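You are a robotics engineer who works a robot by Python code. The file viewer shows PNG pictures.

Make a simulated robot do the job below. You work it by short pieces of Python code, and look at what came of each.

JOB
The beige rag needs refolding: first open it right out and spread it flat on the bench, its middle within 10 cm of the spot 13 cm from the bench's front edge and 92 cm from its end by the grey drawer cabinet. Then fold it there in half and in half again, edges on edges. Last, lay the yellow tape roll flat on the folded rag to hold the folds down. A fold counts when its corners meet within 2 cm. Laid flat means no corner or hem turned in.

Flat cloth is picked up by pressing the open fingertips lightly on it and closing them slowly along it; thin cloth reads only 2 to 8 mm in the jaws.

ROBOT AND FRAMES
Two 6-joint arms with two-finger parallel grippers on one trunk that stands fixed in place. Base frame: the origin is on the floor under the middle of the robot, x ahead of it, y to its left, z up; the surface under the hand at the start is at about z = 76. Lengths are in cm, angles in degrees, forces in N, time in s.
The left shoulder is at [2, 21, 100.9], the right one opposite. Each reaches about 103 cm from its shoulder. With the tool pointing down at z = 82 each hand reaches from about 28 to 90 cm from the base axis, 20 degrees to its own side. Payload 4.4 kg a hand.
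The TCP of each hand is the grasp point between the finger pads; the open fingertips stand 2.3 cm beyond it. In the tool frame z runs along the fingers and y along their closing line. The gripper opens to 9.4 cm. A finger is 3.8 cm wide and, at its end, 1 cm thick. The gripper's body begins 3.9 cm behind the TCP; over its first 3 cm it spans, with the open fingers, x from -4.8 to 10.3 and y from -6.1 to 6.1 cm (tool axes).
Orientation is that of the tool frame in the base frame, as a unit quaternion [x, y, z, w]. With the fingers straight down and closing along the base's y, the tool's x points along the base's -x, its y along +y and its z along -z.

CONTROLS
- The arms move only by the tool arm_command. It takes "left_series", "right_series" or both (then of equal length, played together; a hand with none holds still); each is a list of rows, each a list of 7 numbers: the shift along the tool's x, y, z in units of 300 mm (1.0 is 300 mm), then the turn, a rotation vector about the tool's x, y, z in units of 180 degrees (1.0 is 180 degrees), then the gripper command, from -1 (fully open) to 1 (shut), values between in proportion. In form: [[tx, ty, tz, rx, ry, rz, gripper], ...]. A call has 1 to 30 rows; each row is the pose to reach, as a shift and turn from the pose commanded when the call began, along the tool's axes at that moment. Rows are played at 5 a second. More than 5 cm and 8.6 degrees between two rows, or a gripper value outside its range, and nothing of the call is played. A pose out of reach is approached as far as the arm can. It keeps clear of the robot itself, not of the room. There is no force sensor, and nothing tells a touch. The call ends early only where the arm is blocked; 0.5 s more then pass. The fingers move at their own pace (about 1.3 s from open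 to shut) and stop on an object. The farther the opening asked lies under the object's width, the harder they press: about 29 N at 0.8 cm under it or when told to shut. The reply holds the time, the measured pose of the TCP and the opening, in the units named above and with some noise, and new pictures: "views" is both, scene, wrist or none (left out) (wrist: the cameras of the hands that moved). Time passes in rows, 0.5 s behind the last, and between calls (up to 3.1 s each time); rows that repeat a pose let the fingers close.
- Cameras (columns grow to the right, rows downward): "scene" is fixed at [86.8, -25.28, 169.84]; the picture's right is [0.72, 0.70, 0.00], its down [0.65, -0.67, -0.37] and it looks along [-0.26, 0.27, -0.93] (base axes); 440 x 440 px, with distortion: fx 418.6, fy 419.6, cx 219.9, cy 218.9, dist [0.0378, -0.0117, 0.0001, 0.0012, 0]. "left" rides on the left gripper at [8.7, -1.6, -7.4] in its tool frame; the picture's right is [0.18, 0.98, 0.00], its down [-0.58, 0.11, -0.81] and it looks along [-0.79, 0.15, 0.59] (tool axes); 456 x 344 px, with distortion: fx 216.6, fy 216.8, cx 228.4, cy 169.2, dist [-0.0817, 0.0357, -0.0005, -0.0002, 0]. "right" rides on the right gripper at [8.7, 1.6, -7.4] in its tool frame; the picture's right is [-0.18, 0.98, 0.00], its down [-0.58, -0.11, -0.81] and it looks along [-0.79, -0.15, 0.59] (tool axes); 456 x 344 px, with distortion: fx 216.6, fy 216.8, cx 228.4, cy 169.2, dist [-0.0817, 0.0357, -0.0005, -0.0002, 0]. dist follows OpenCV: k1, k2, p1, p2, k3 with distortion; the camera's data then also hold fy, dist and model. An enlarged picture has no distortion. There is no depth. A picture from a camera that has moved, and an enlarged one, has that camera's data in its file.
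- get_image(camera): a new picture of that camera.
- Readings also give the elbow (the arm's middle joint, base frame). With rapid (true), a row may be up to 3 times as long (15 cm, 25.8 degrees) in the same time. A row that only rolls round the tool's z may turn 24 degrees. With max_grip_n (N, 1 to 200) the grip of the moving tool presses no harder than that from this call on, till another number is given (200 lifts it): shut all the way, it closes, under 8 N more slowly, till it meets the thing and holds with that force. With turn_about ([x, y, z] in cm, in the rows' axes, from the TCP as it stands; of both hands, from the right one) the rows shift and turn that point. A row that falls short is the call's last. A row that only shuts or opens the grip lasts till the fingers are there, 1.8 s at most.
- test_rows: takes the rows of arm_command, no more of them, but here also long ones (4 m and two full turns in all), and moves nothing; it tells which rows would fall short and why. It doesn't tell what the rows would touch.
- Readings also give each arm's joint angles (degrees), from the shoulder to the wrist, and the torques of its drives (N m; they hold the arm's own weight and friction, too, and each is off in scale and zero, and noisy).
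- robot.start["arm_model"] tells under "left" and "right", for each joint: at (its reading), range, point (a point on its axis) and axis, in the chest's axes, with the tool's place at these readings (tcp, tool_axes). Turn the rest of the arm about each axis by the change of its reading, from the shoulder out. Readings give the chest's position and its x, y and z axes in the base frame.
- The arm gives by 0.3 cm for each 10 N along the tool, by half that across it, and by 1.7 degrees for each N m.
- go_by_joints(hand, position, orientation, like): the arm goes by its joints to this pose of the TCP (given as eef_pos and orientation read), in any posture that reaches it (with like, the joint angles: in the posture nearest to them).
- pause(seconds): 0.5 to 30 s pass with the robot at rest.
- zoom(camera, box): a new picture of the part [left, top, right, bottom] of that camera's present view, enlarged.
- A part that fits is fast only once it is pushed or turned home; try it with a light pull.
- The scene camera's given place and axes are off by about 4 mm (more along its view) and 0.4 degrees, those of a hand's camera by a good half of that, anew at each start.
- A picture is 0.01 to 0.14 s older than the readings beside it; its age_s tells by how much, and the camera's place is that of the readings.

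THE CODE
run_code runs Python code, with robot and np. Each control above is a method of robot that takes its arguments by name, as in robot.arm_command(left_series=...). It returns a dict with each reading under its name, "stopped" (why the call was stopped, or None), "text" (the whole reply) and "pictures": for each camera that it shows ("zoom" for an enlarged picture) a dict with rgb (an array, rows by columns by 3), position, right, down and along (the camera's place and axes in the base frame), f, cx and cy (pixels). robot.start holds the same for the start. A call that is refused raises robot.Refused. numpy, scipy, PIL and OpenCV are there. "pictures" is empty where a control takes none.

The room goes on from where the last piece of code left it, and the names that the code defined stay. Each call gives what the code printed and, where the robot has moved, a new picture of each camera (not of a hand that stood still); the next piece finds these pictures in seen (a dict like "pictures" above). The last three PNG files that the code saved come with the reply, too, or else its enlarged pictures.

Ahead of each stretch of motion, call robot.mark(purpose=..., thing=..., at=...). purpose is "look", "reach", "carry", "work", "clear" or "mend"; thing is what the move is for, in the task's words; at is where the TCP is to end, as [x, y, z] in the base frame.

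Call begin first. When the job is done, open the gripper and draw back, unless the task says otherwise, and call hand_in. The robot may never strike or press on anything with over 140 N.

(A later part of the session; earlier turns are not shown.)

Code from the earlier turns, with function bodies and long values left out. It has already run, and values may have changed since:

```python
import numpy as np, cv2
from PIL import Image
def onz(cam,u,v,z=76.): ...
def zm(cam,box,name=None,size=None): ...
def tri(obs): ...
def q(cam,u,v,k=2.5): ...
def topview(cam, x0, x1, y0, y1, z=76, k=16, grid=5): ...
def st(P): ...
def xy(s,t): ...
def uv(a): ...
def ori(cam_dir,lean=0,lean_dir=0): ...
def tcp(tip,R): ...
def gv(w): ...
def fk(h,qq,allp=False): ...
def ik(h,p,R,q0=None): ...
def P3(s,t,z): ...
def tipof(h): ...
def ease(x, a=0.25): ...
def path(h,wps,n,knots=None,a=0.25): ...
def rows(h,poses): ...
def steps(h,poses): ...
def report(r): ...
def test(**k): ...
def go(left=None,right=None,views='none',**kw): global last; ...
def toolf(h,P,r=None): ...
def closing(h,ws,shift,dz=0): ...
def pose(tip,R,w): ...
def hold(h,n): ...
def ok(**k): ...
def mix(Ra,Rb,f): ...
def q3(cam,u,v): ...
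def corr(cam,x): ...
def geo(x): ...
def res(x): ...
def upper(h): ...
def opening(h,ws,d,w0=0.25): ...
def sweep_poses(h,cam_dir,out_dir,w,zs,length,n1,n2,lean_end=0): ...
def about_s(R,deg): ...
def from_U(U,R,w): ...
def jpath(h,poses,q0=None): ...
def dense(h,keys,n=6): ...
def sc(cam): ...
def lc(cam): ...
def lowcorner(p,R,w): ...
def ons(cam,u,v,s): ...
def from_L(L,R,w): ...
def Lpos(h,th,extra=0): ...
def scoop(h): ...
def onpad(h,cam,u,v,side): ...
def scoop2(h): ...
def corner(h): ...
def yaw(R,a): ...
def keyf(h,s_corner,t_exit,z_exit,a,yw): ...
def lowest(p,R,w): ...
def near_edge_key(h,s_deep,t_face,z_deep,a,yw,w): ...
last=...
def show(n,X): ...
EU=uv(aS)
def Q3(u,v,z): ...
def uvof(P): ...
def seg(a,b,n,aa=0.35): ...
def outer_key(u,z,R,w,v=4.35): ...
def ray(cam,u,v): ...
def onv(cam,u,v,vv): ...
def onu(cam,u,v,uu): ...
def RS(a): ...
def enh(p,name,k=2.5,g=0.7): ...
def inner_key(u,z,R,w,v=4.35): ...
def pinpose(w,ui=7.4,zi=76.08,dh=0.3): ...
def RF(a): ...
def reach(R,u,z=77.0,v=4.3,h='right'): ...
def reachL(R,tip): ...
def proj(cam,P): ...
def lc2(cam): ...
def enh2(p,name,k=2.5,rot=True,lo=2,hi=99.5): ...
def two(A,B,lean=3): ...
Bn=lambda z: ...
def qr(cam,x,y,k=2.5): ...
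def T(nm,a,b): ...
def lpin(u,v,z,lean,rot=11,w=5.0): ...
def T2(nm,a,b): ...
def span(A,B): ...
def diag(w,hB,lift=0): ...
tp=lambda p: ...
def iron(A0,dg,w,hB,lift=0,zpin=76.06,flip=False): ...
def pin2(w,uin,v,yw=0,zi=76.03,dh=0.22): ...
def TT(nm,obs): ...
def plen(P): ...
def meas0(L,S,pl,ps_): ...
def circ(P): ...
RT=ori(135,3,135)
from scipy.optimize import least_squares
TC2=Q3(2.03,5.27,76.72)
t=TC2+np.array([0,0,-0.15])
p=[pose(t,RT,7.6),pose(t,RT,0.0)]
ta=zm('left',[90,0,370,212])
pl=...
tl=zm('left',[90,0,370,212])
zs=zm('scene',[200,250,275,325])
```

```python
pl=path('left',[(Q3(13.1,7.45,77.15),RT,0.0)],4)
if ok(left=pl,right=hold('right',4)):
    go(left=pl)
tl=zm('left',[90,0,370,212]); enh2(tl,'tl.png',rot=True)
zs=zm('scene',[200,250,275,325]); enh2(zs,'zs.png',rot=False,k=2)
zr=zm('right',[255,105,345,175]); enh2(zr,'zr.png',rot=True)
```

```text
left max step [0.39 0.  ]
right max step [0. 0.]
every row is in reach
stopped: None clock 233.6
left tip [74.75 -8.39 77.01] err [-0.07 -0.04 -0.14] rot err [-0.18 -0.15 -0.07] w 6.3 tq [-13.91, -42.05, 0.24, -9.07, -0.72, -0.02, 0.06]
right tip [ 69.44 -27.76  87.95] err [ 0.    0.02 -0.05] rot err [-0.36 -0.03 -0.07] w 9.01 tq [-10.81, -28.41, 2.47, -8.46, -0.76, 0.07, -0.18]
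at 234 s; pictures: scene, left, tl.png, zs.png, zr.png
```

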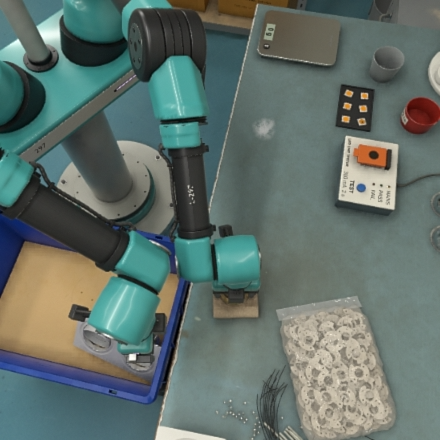

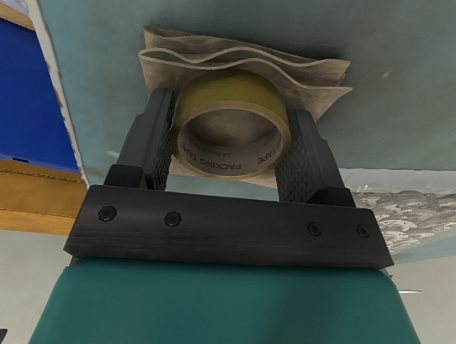

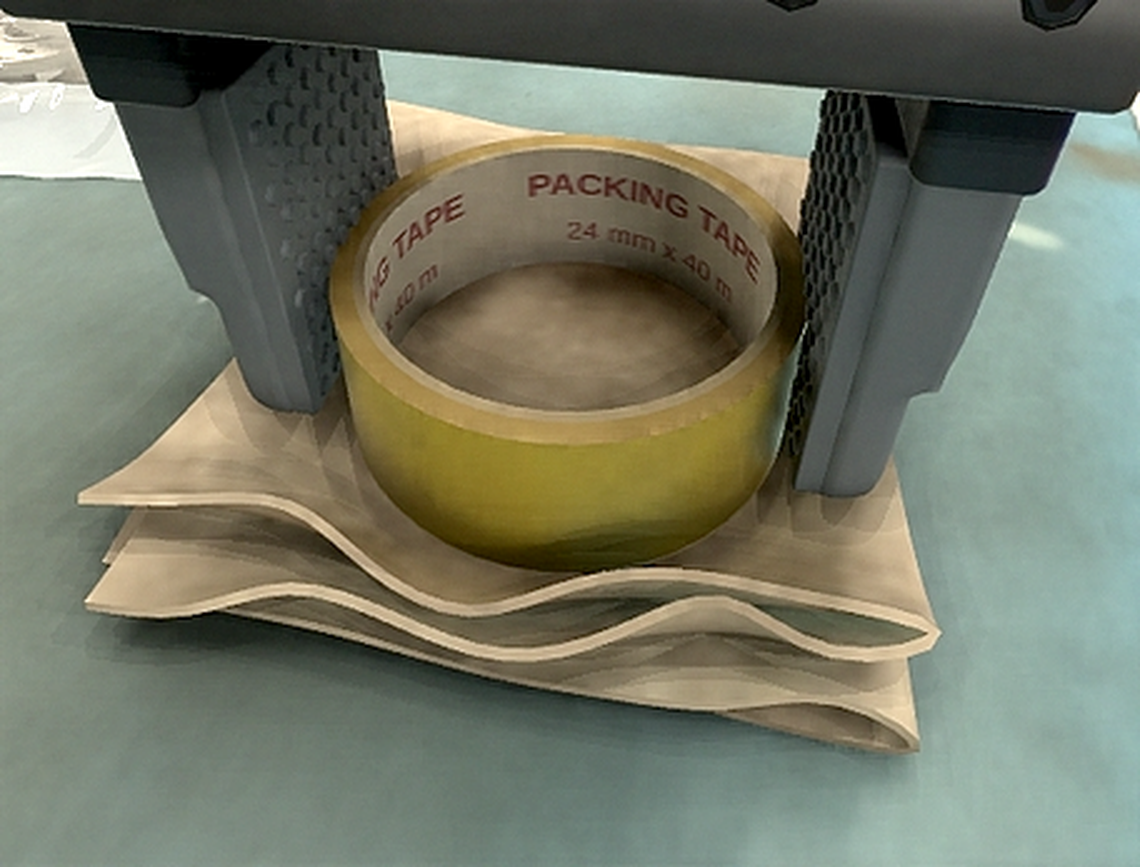

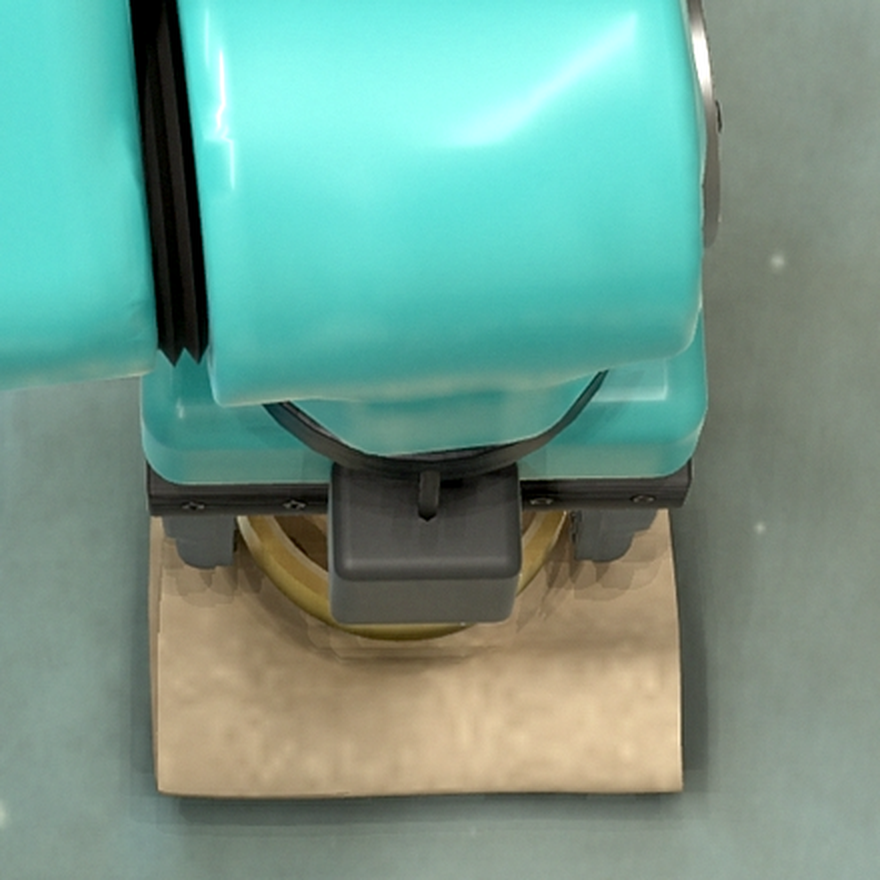

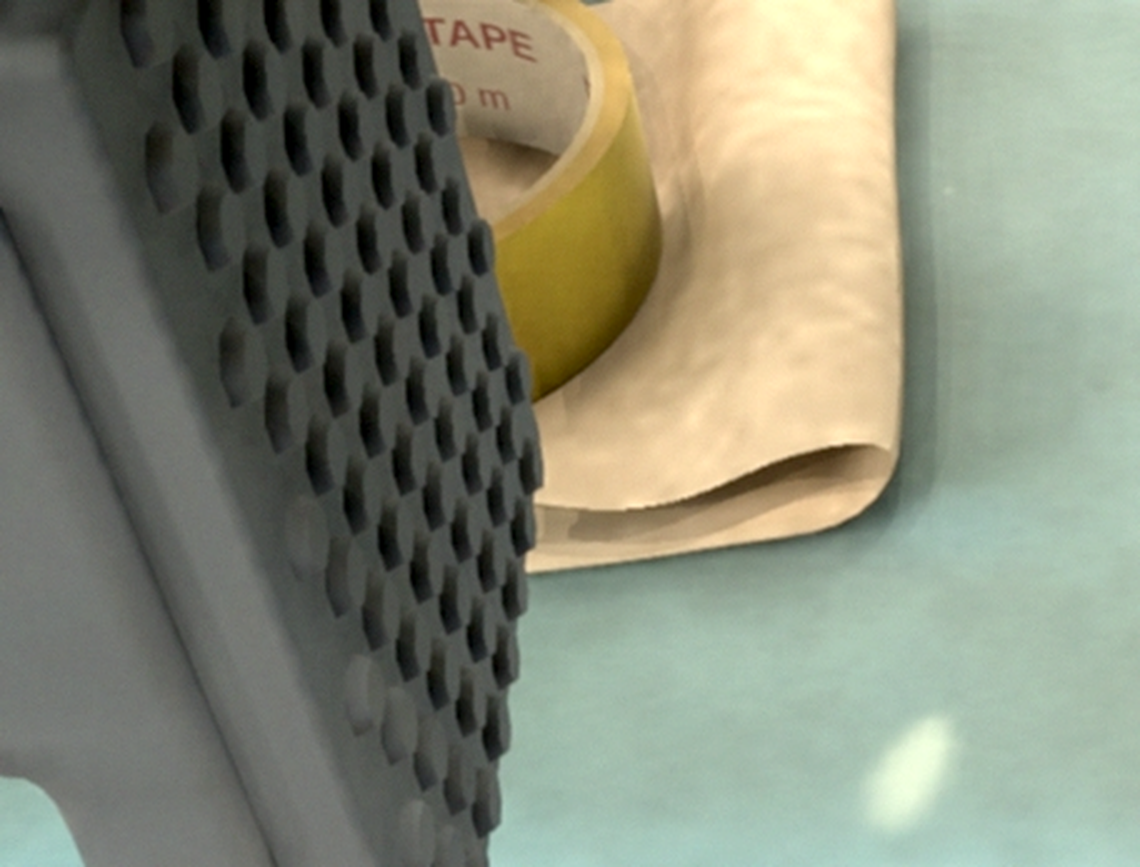

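```python
tl_down=tl
t=tipof('left')
pl=[pose(t,RT,7.5)]
robot.mark(purpose='clear',thing='yellow tape roll',at=[float(x) for x in tcp(Q3(0,6.5,88),RT)])
go(left=pl)
print(last['left_grip_width'])
if last['left_grip_width']>7.0:
    pl=path('left',[(t+np.array([0,0,1.3]),RT,7.5),(t+np.array([0,0,4.2])-0.2*EU,RT,9.0),(Q3(8,7.1,85.5),RT,9.0),(Q3(0,6.5,88),RT,9.0)],13,knots=[0.17,0.36,0.63,1.0])
    if ok(left=pl,right=hold('right',13)): go(left=pl)
x,y=proj(robot.get_image(camera='left')['pictures']['left'],Q3(13,7.2,77)); print(x,y)
zl=zm('left',[int(x-80),int(y-60),int(x+80),int(y+60)]); enh2(zl,'zl.png',rot=True)
zs=zm('scene',[200,255,275,330]); enh2(zs,'zs.png',rot=False,k=2)
```

```text
stopped: None clock 234.1
left tip [74.73 -8.37 77.02] err [-0.08 -0.03 -0.13] rot err [ 0.06  0.13 -0.03] w 7.48 tq [-13.82, -41.98, 0.18, -9.58, -0.81, -0.05, 0.04]
right tip [ 69.44 -27.77  87.95] err [ 0.    0.01 -0.05] rot err [-0.36 -0.03 -0.07] w 9.01 tq [-11.14, -28.16, 2.53, -8.71, -0.73, 0.13, -0.19]
7.48
left max step [2.79 0.  ]
right max step [0. 0.]
every row is in reach
stopped: None clock 237.0
left tip [66.15  1.5  87.94] err [-0.05 -0.08 -0.06] rot err [ 0.01  0.02 -0.18] w 8.98 tq [-12.44, -33.89, 0.27, -8.81, -0.68, -0.03, 0.04]
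right tip [ 69.44 -27.75  87.95] err [ 0.    0.03 -0.05] rot err [-0.36 -0.03 -0.07] w 9.01 tq [-11.24, -28.42, 2.55, -8.36, -0.85, 0.06, -0.14]
206.62822473296714 134.2708478081167
at 237 s; pictures: scene, left, zl.png, zs.png
```

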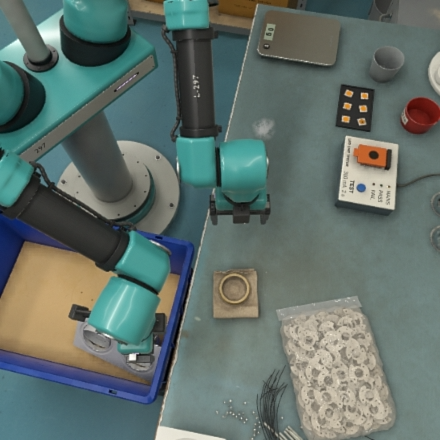

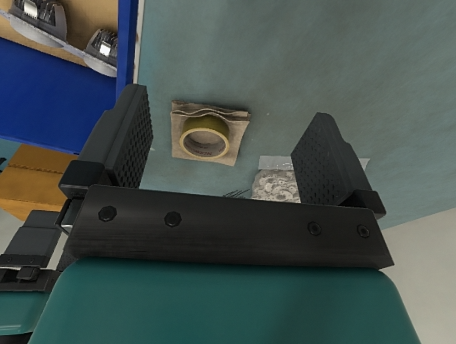

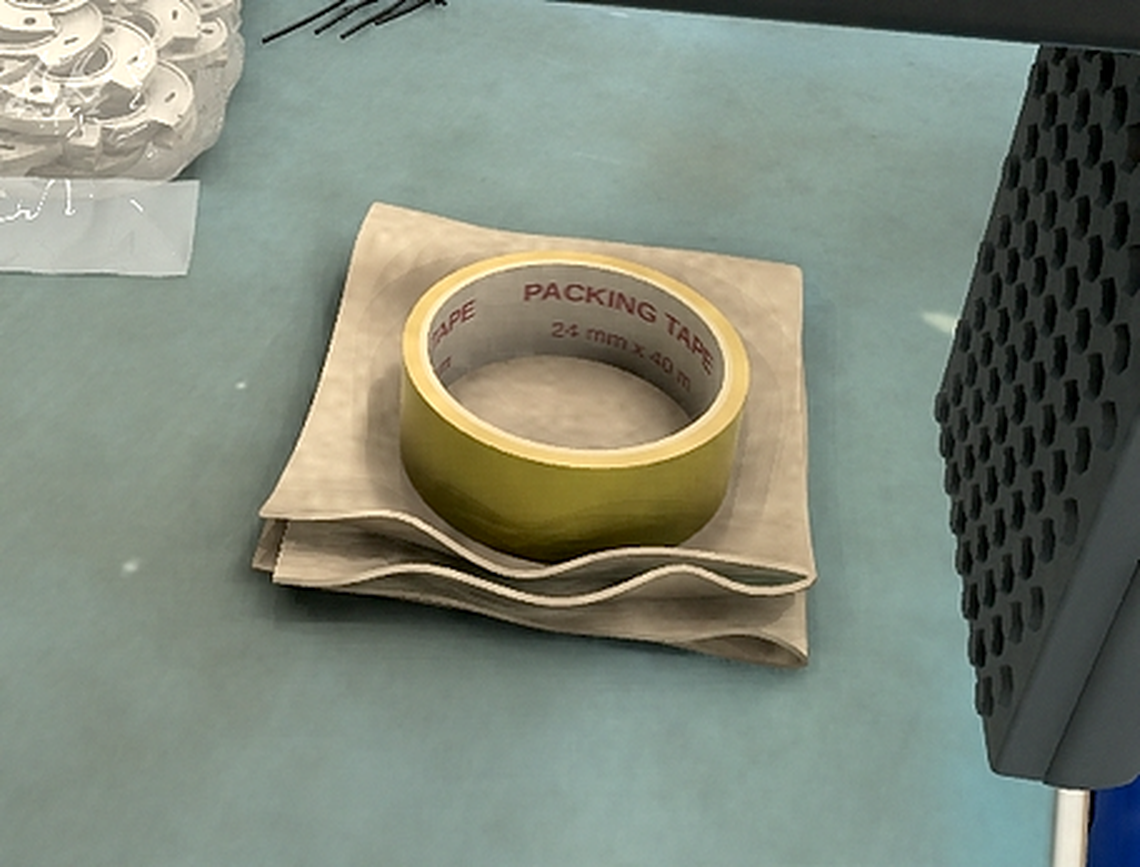

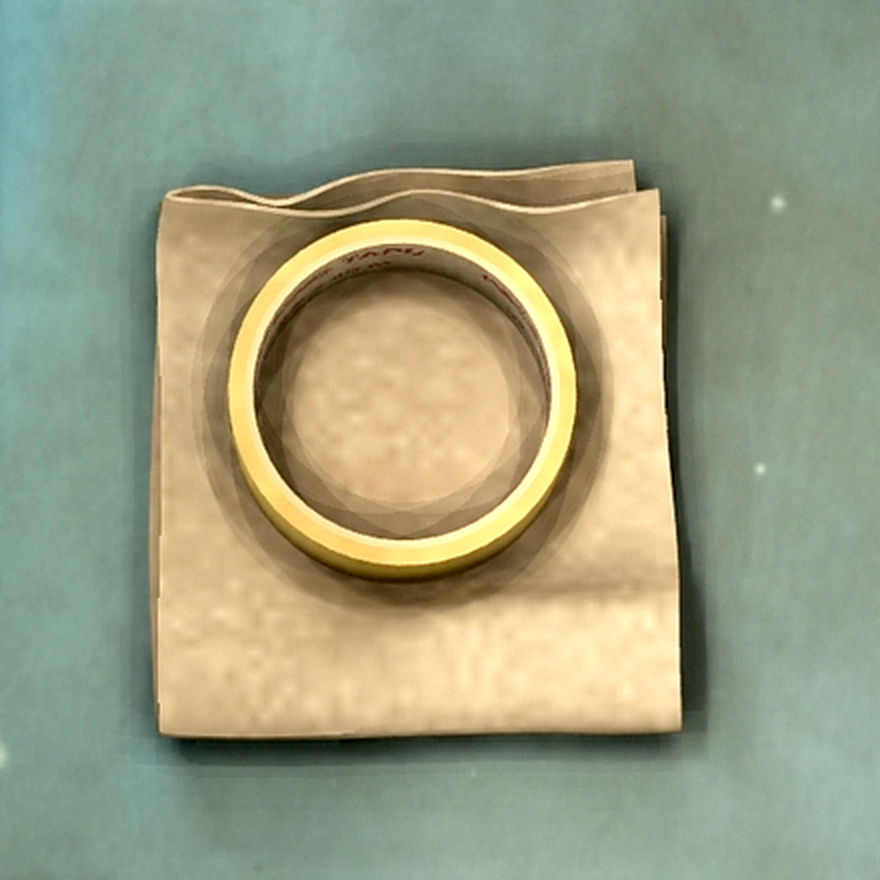

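```python
S=sc(zs); L=lc2(zl); D=lc2(tl_down)
a=TT('outer far',[q(S,659,188,2),qr(L,260,515)])
b=TT('inner far',[q(S,633,160,2),qr(L,274,580)])
c=TT('bot far',[q(S,666,216,2),qr(L,252,569)])
n1=TT('near flap',[q(S,166,193,2),qr(L,816,578)])
n2=onv(*qr(L,807,660),12.04); n2=Q3(n2[0],n2[1],n2[2]); print('near base on v',uvof(n2),n2[2]-75.97)
n2=onz(*qr(L,807,660),76.19); print('near base on z',uvof(n2))
hf=TT('hinge far',[q(S,682,731,2),qr(L,376,202)])
hn=TT('hinge near',[q(S,160,734,2),qr(L,801,269)])
print('gaps',[round(float(np.linalg.norm(x-y)),2) for x,y in((a,b),(a,c),(b,c),(n1,n2))])
C=(a+n1+hf+hn)/4; print('centre',C,'to spot',np.linalg.norm(C[:2]-[80.3,-11.2]), st(C))
# ring: fit centre and tilt
pS=[(402,219),(229,392),(577,394),(402,565),(280,270),(525,272),(524,516),(280,514)]
pL=[(570,251),(402,345),(750,375),(575,467),(455,277),(700,292),(700,440),(450,425)]
def res(x):
    c=x[:3]; n=np.array([x[3],x[4],1]); n/=np.linalg.norm(n); out=[]
    for o,d in [ray(*q(S,*p,2)) for p in pS]+[ray(*qr(L,*p)) for p in pL]:
        P=o+d*((c-o)@n)/(d@n); out.append(np.linalg.norm(P-c)-3.25)
    return out
s=least_squares(res,np.r_[Q3(13.1,7.45,79),0,0]); print(np.round(uvof(s.x[:3]),2),s.x[2]-75.97,'tilt',np.degrees(np.hypot(*s.x[3:])),np.abs(s.fun).max())
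z2=zm('left',[160,90,260,130]); enh2(z2,'z2.png',rot=True)
r=robot.get_image(camera='scene'); Image.fromarray(np.hstack([robot.start['pictures']['scene']['rgb'],r['pictures']['scene']['rgb']])).resize((1540,770),Image.LANCZOS).save('cmp.png')
```

```text
outer far [9.07 2.53] 1.52 [0.17, 0.17]
inner far [8.31 2.94] 0.8 [0.17, 0.17]
bot far [9.22 2.27] -0.05 [0.17, 0.17]
near flap [ 9.09 12.  ] 1.92 [0.12, 0.12]
near base on v [ 7.93 12.04] 1.2500713564812003
near base on z [ 8.82 12.23]
hinge far [19.36  2.54] 1.3 [0.15, 0.15]
hinge near [19.18 12.24] 0.91 [0.15, 0.15]
gaps [1.13, 1.6, 1.42, 1.74]
centre [75.66 -9.02 77.38] to spot 5.1266476312090825 [87.55 10.22]
[13.19  7.6 ] 2.7278380305204877 tilt 2.4935821866271715 0.1653097911004613
at 237 s; pictures: z2.png, cmp.png
```

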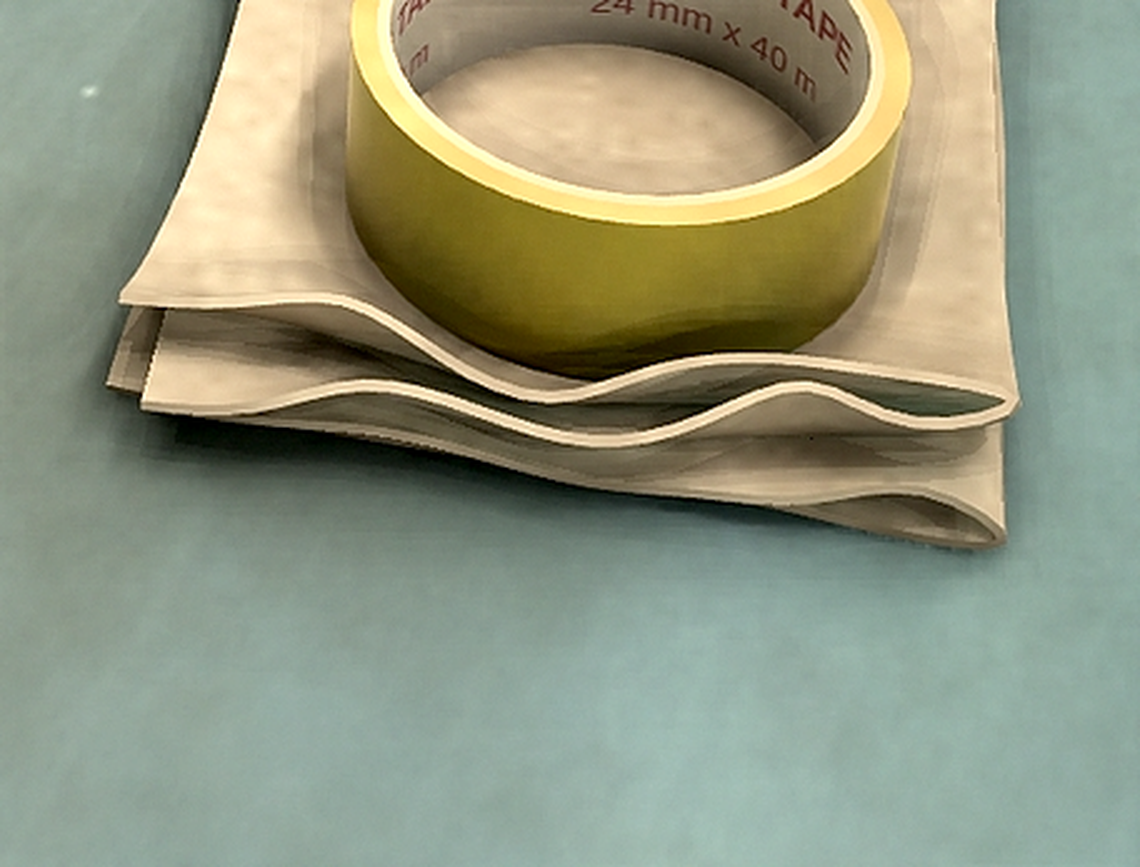

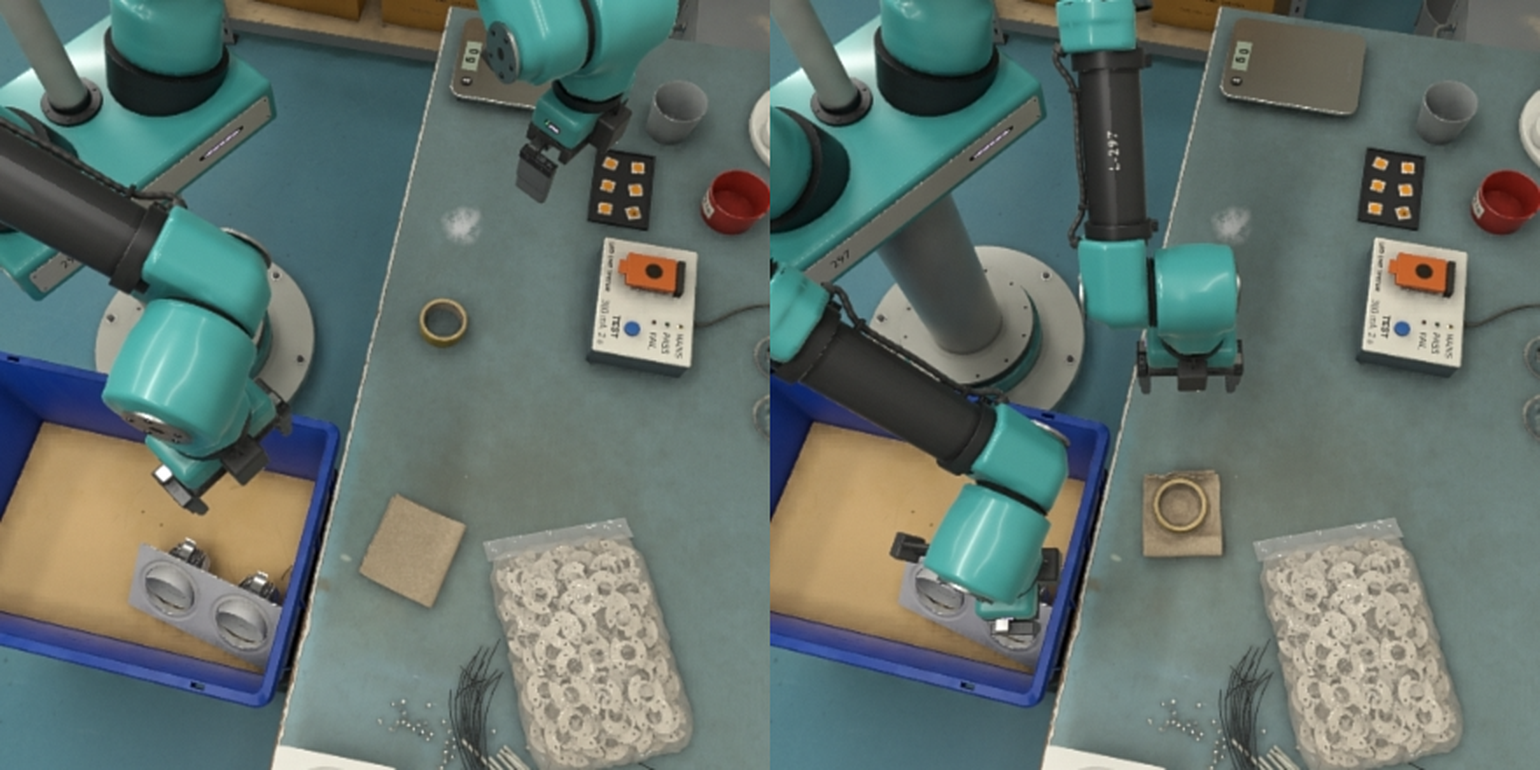

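Request:
hand_in()

```text
Handed in.
```

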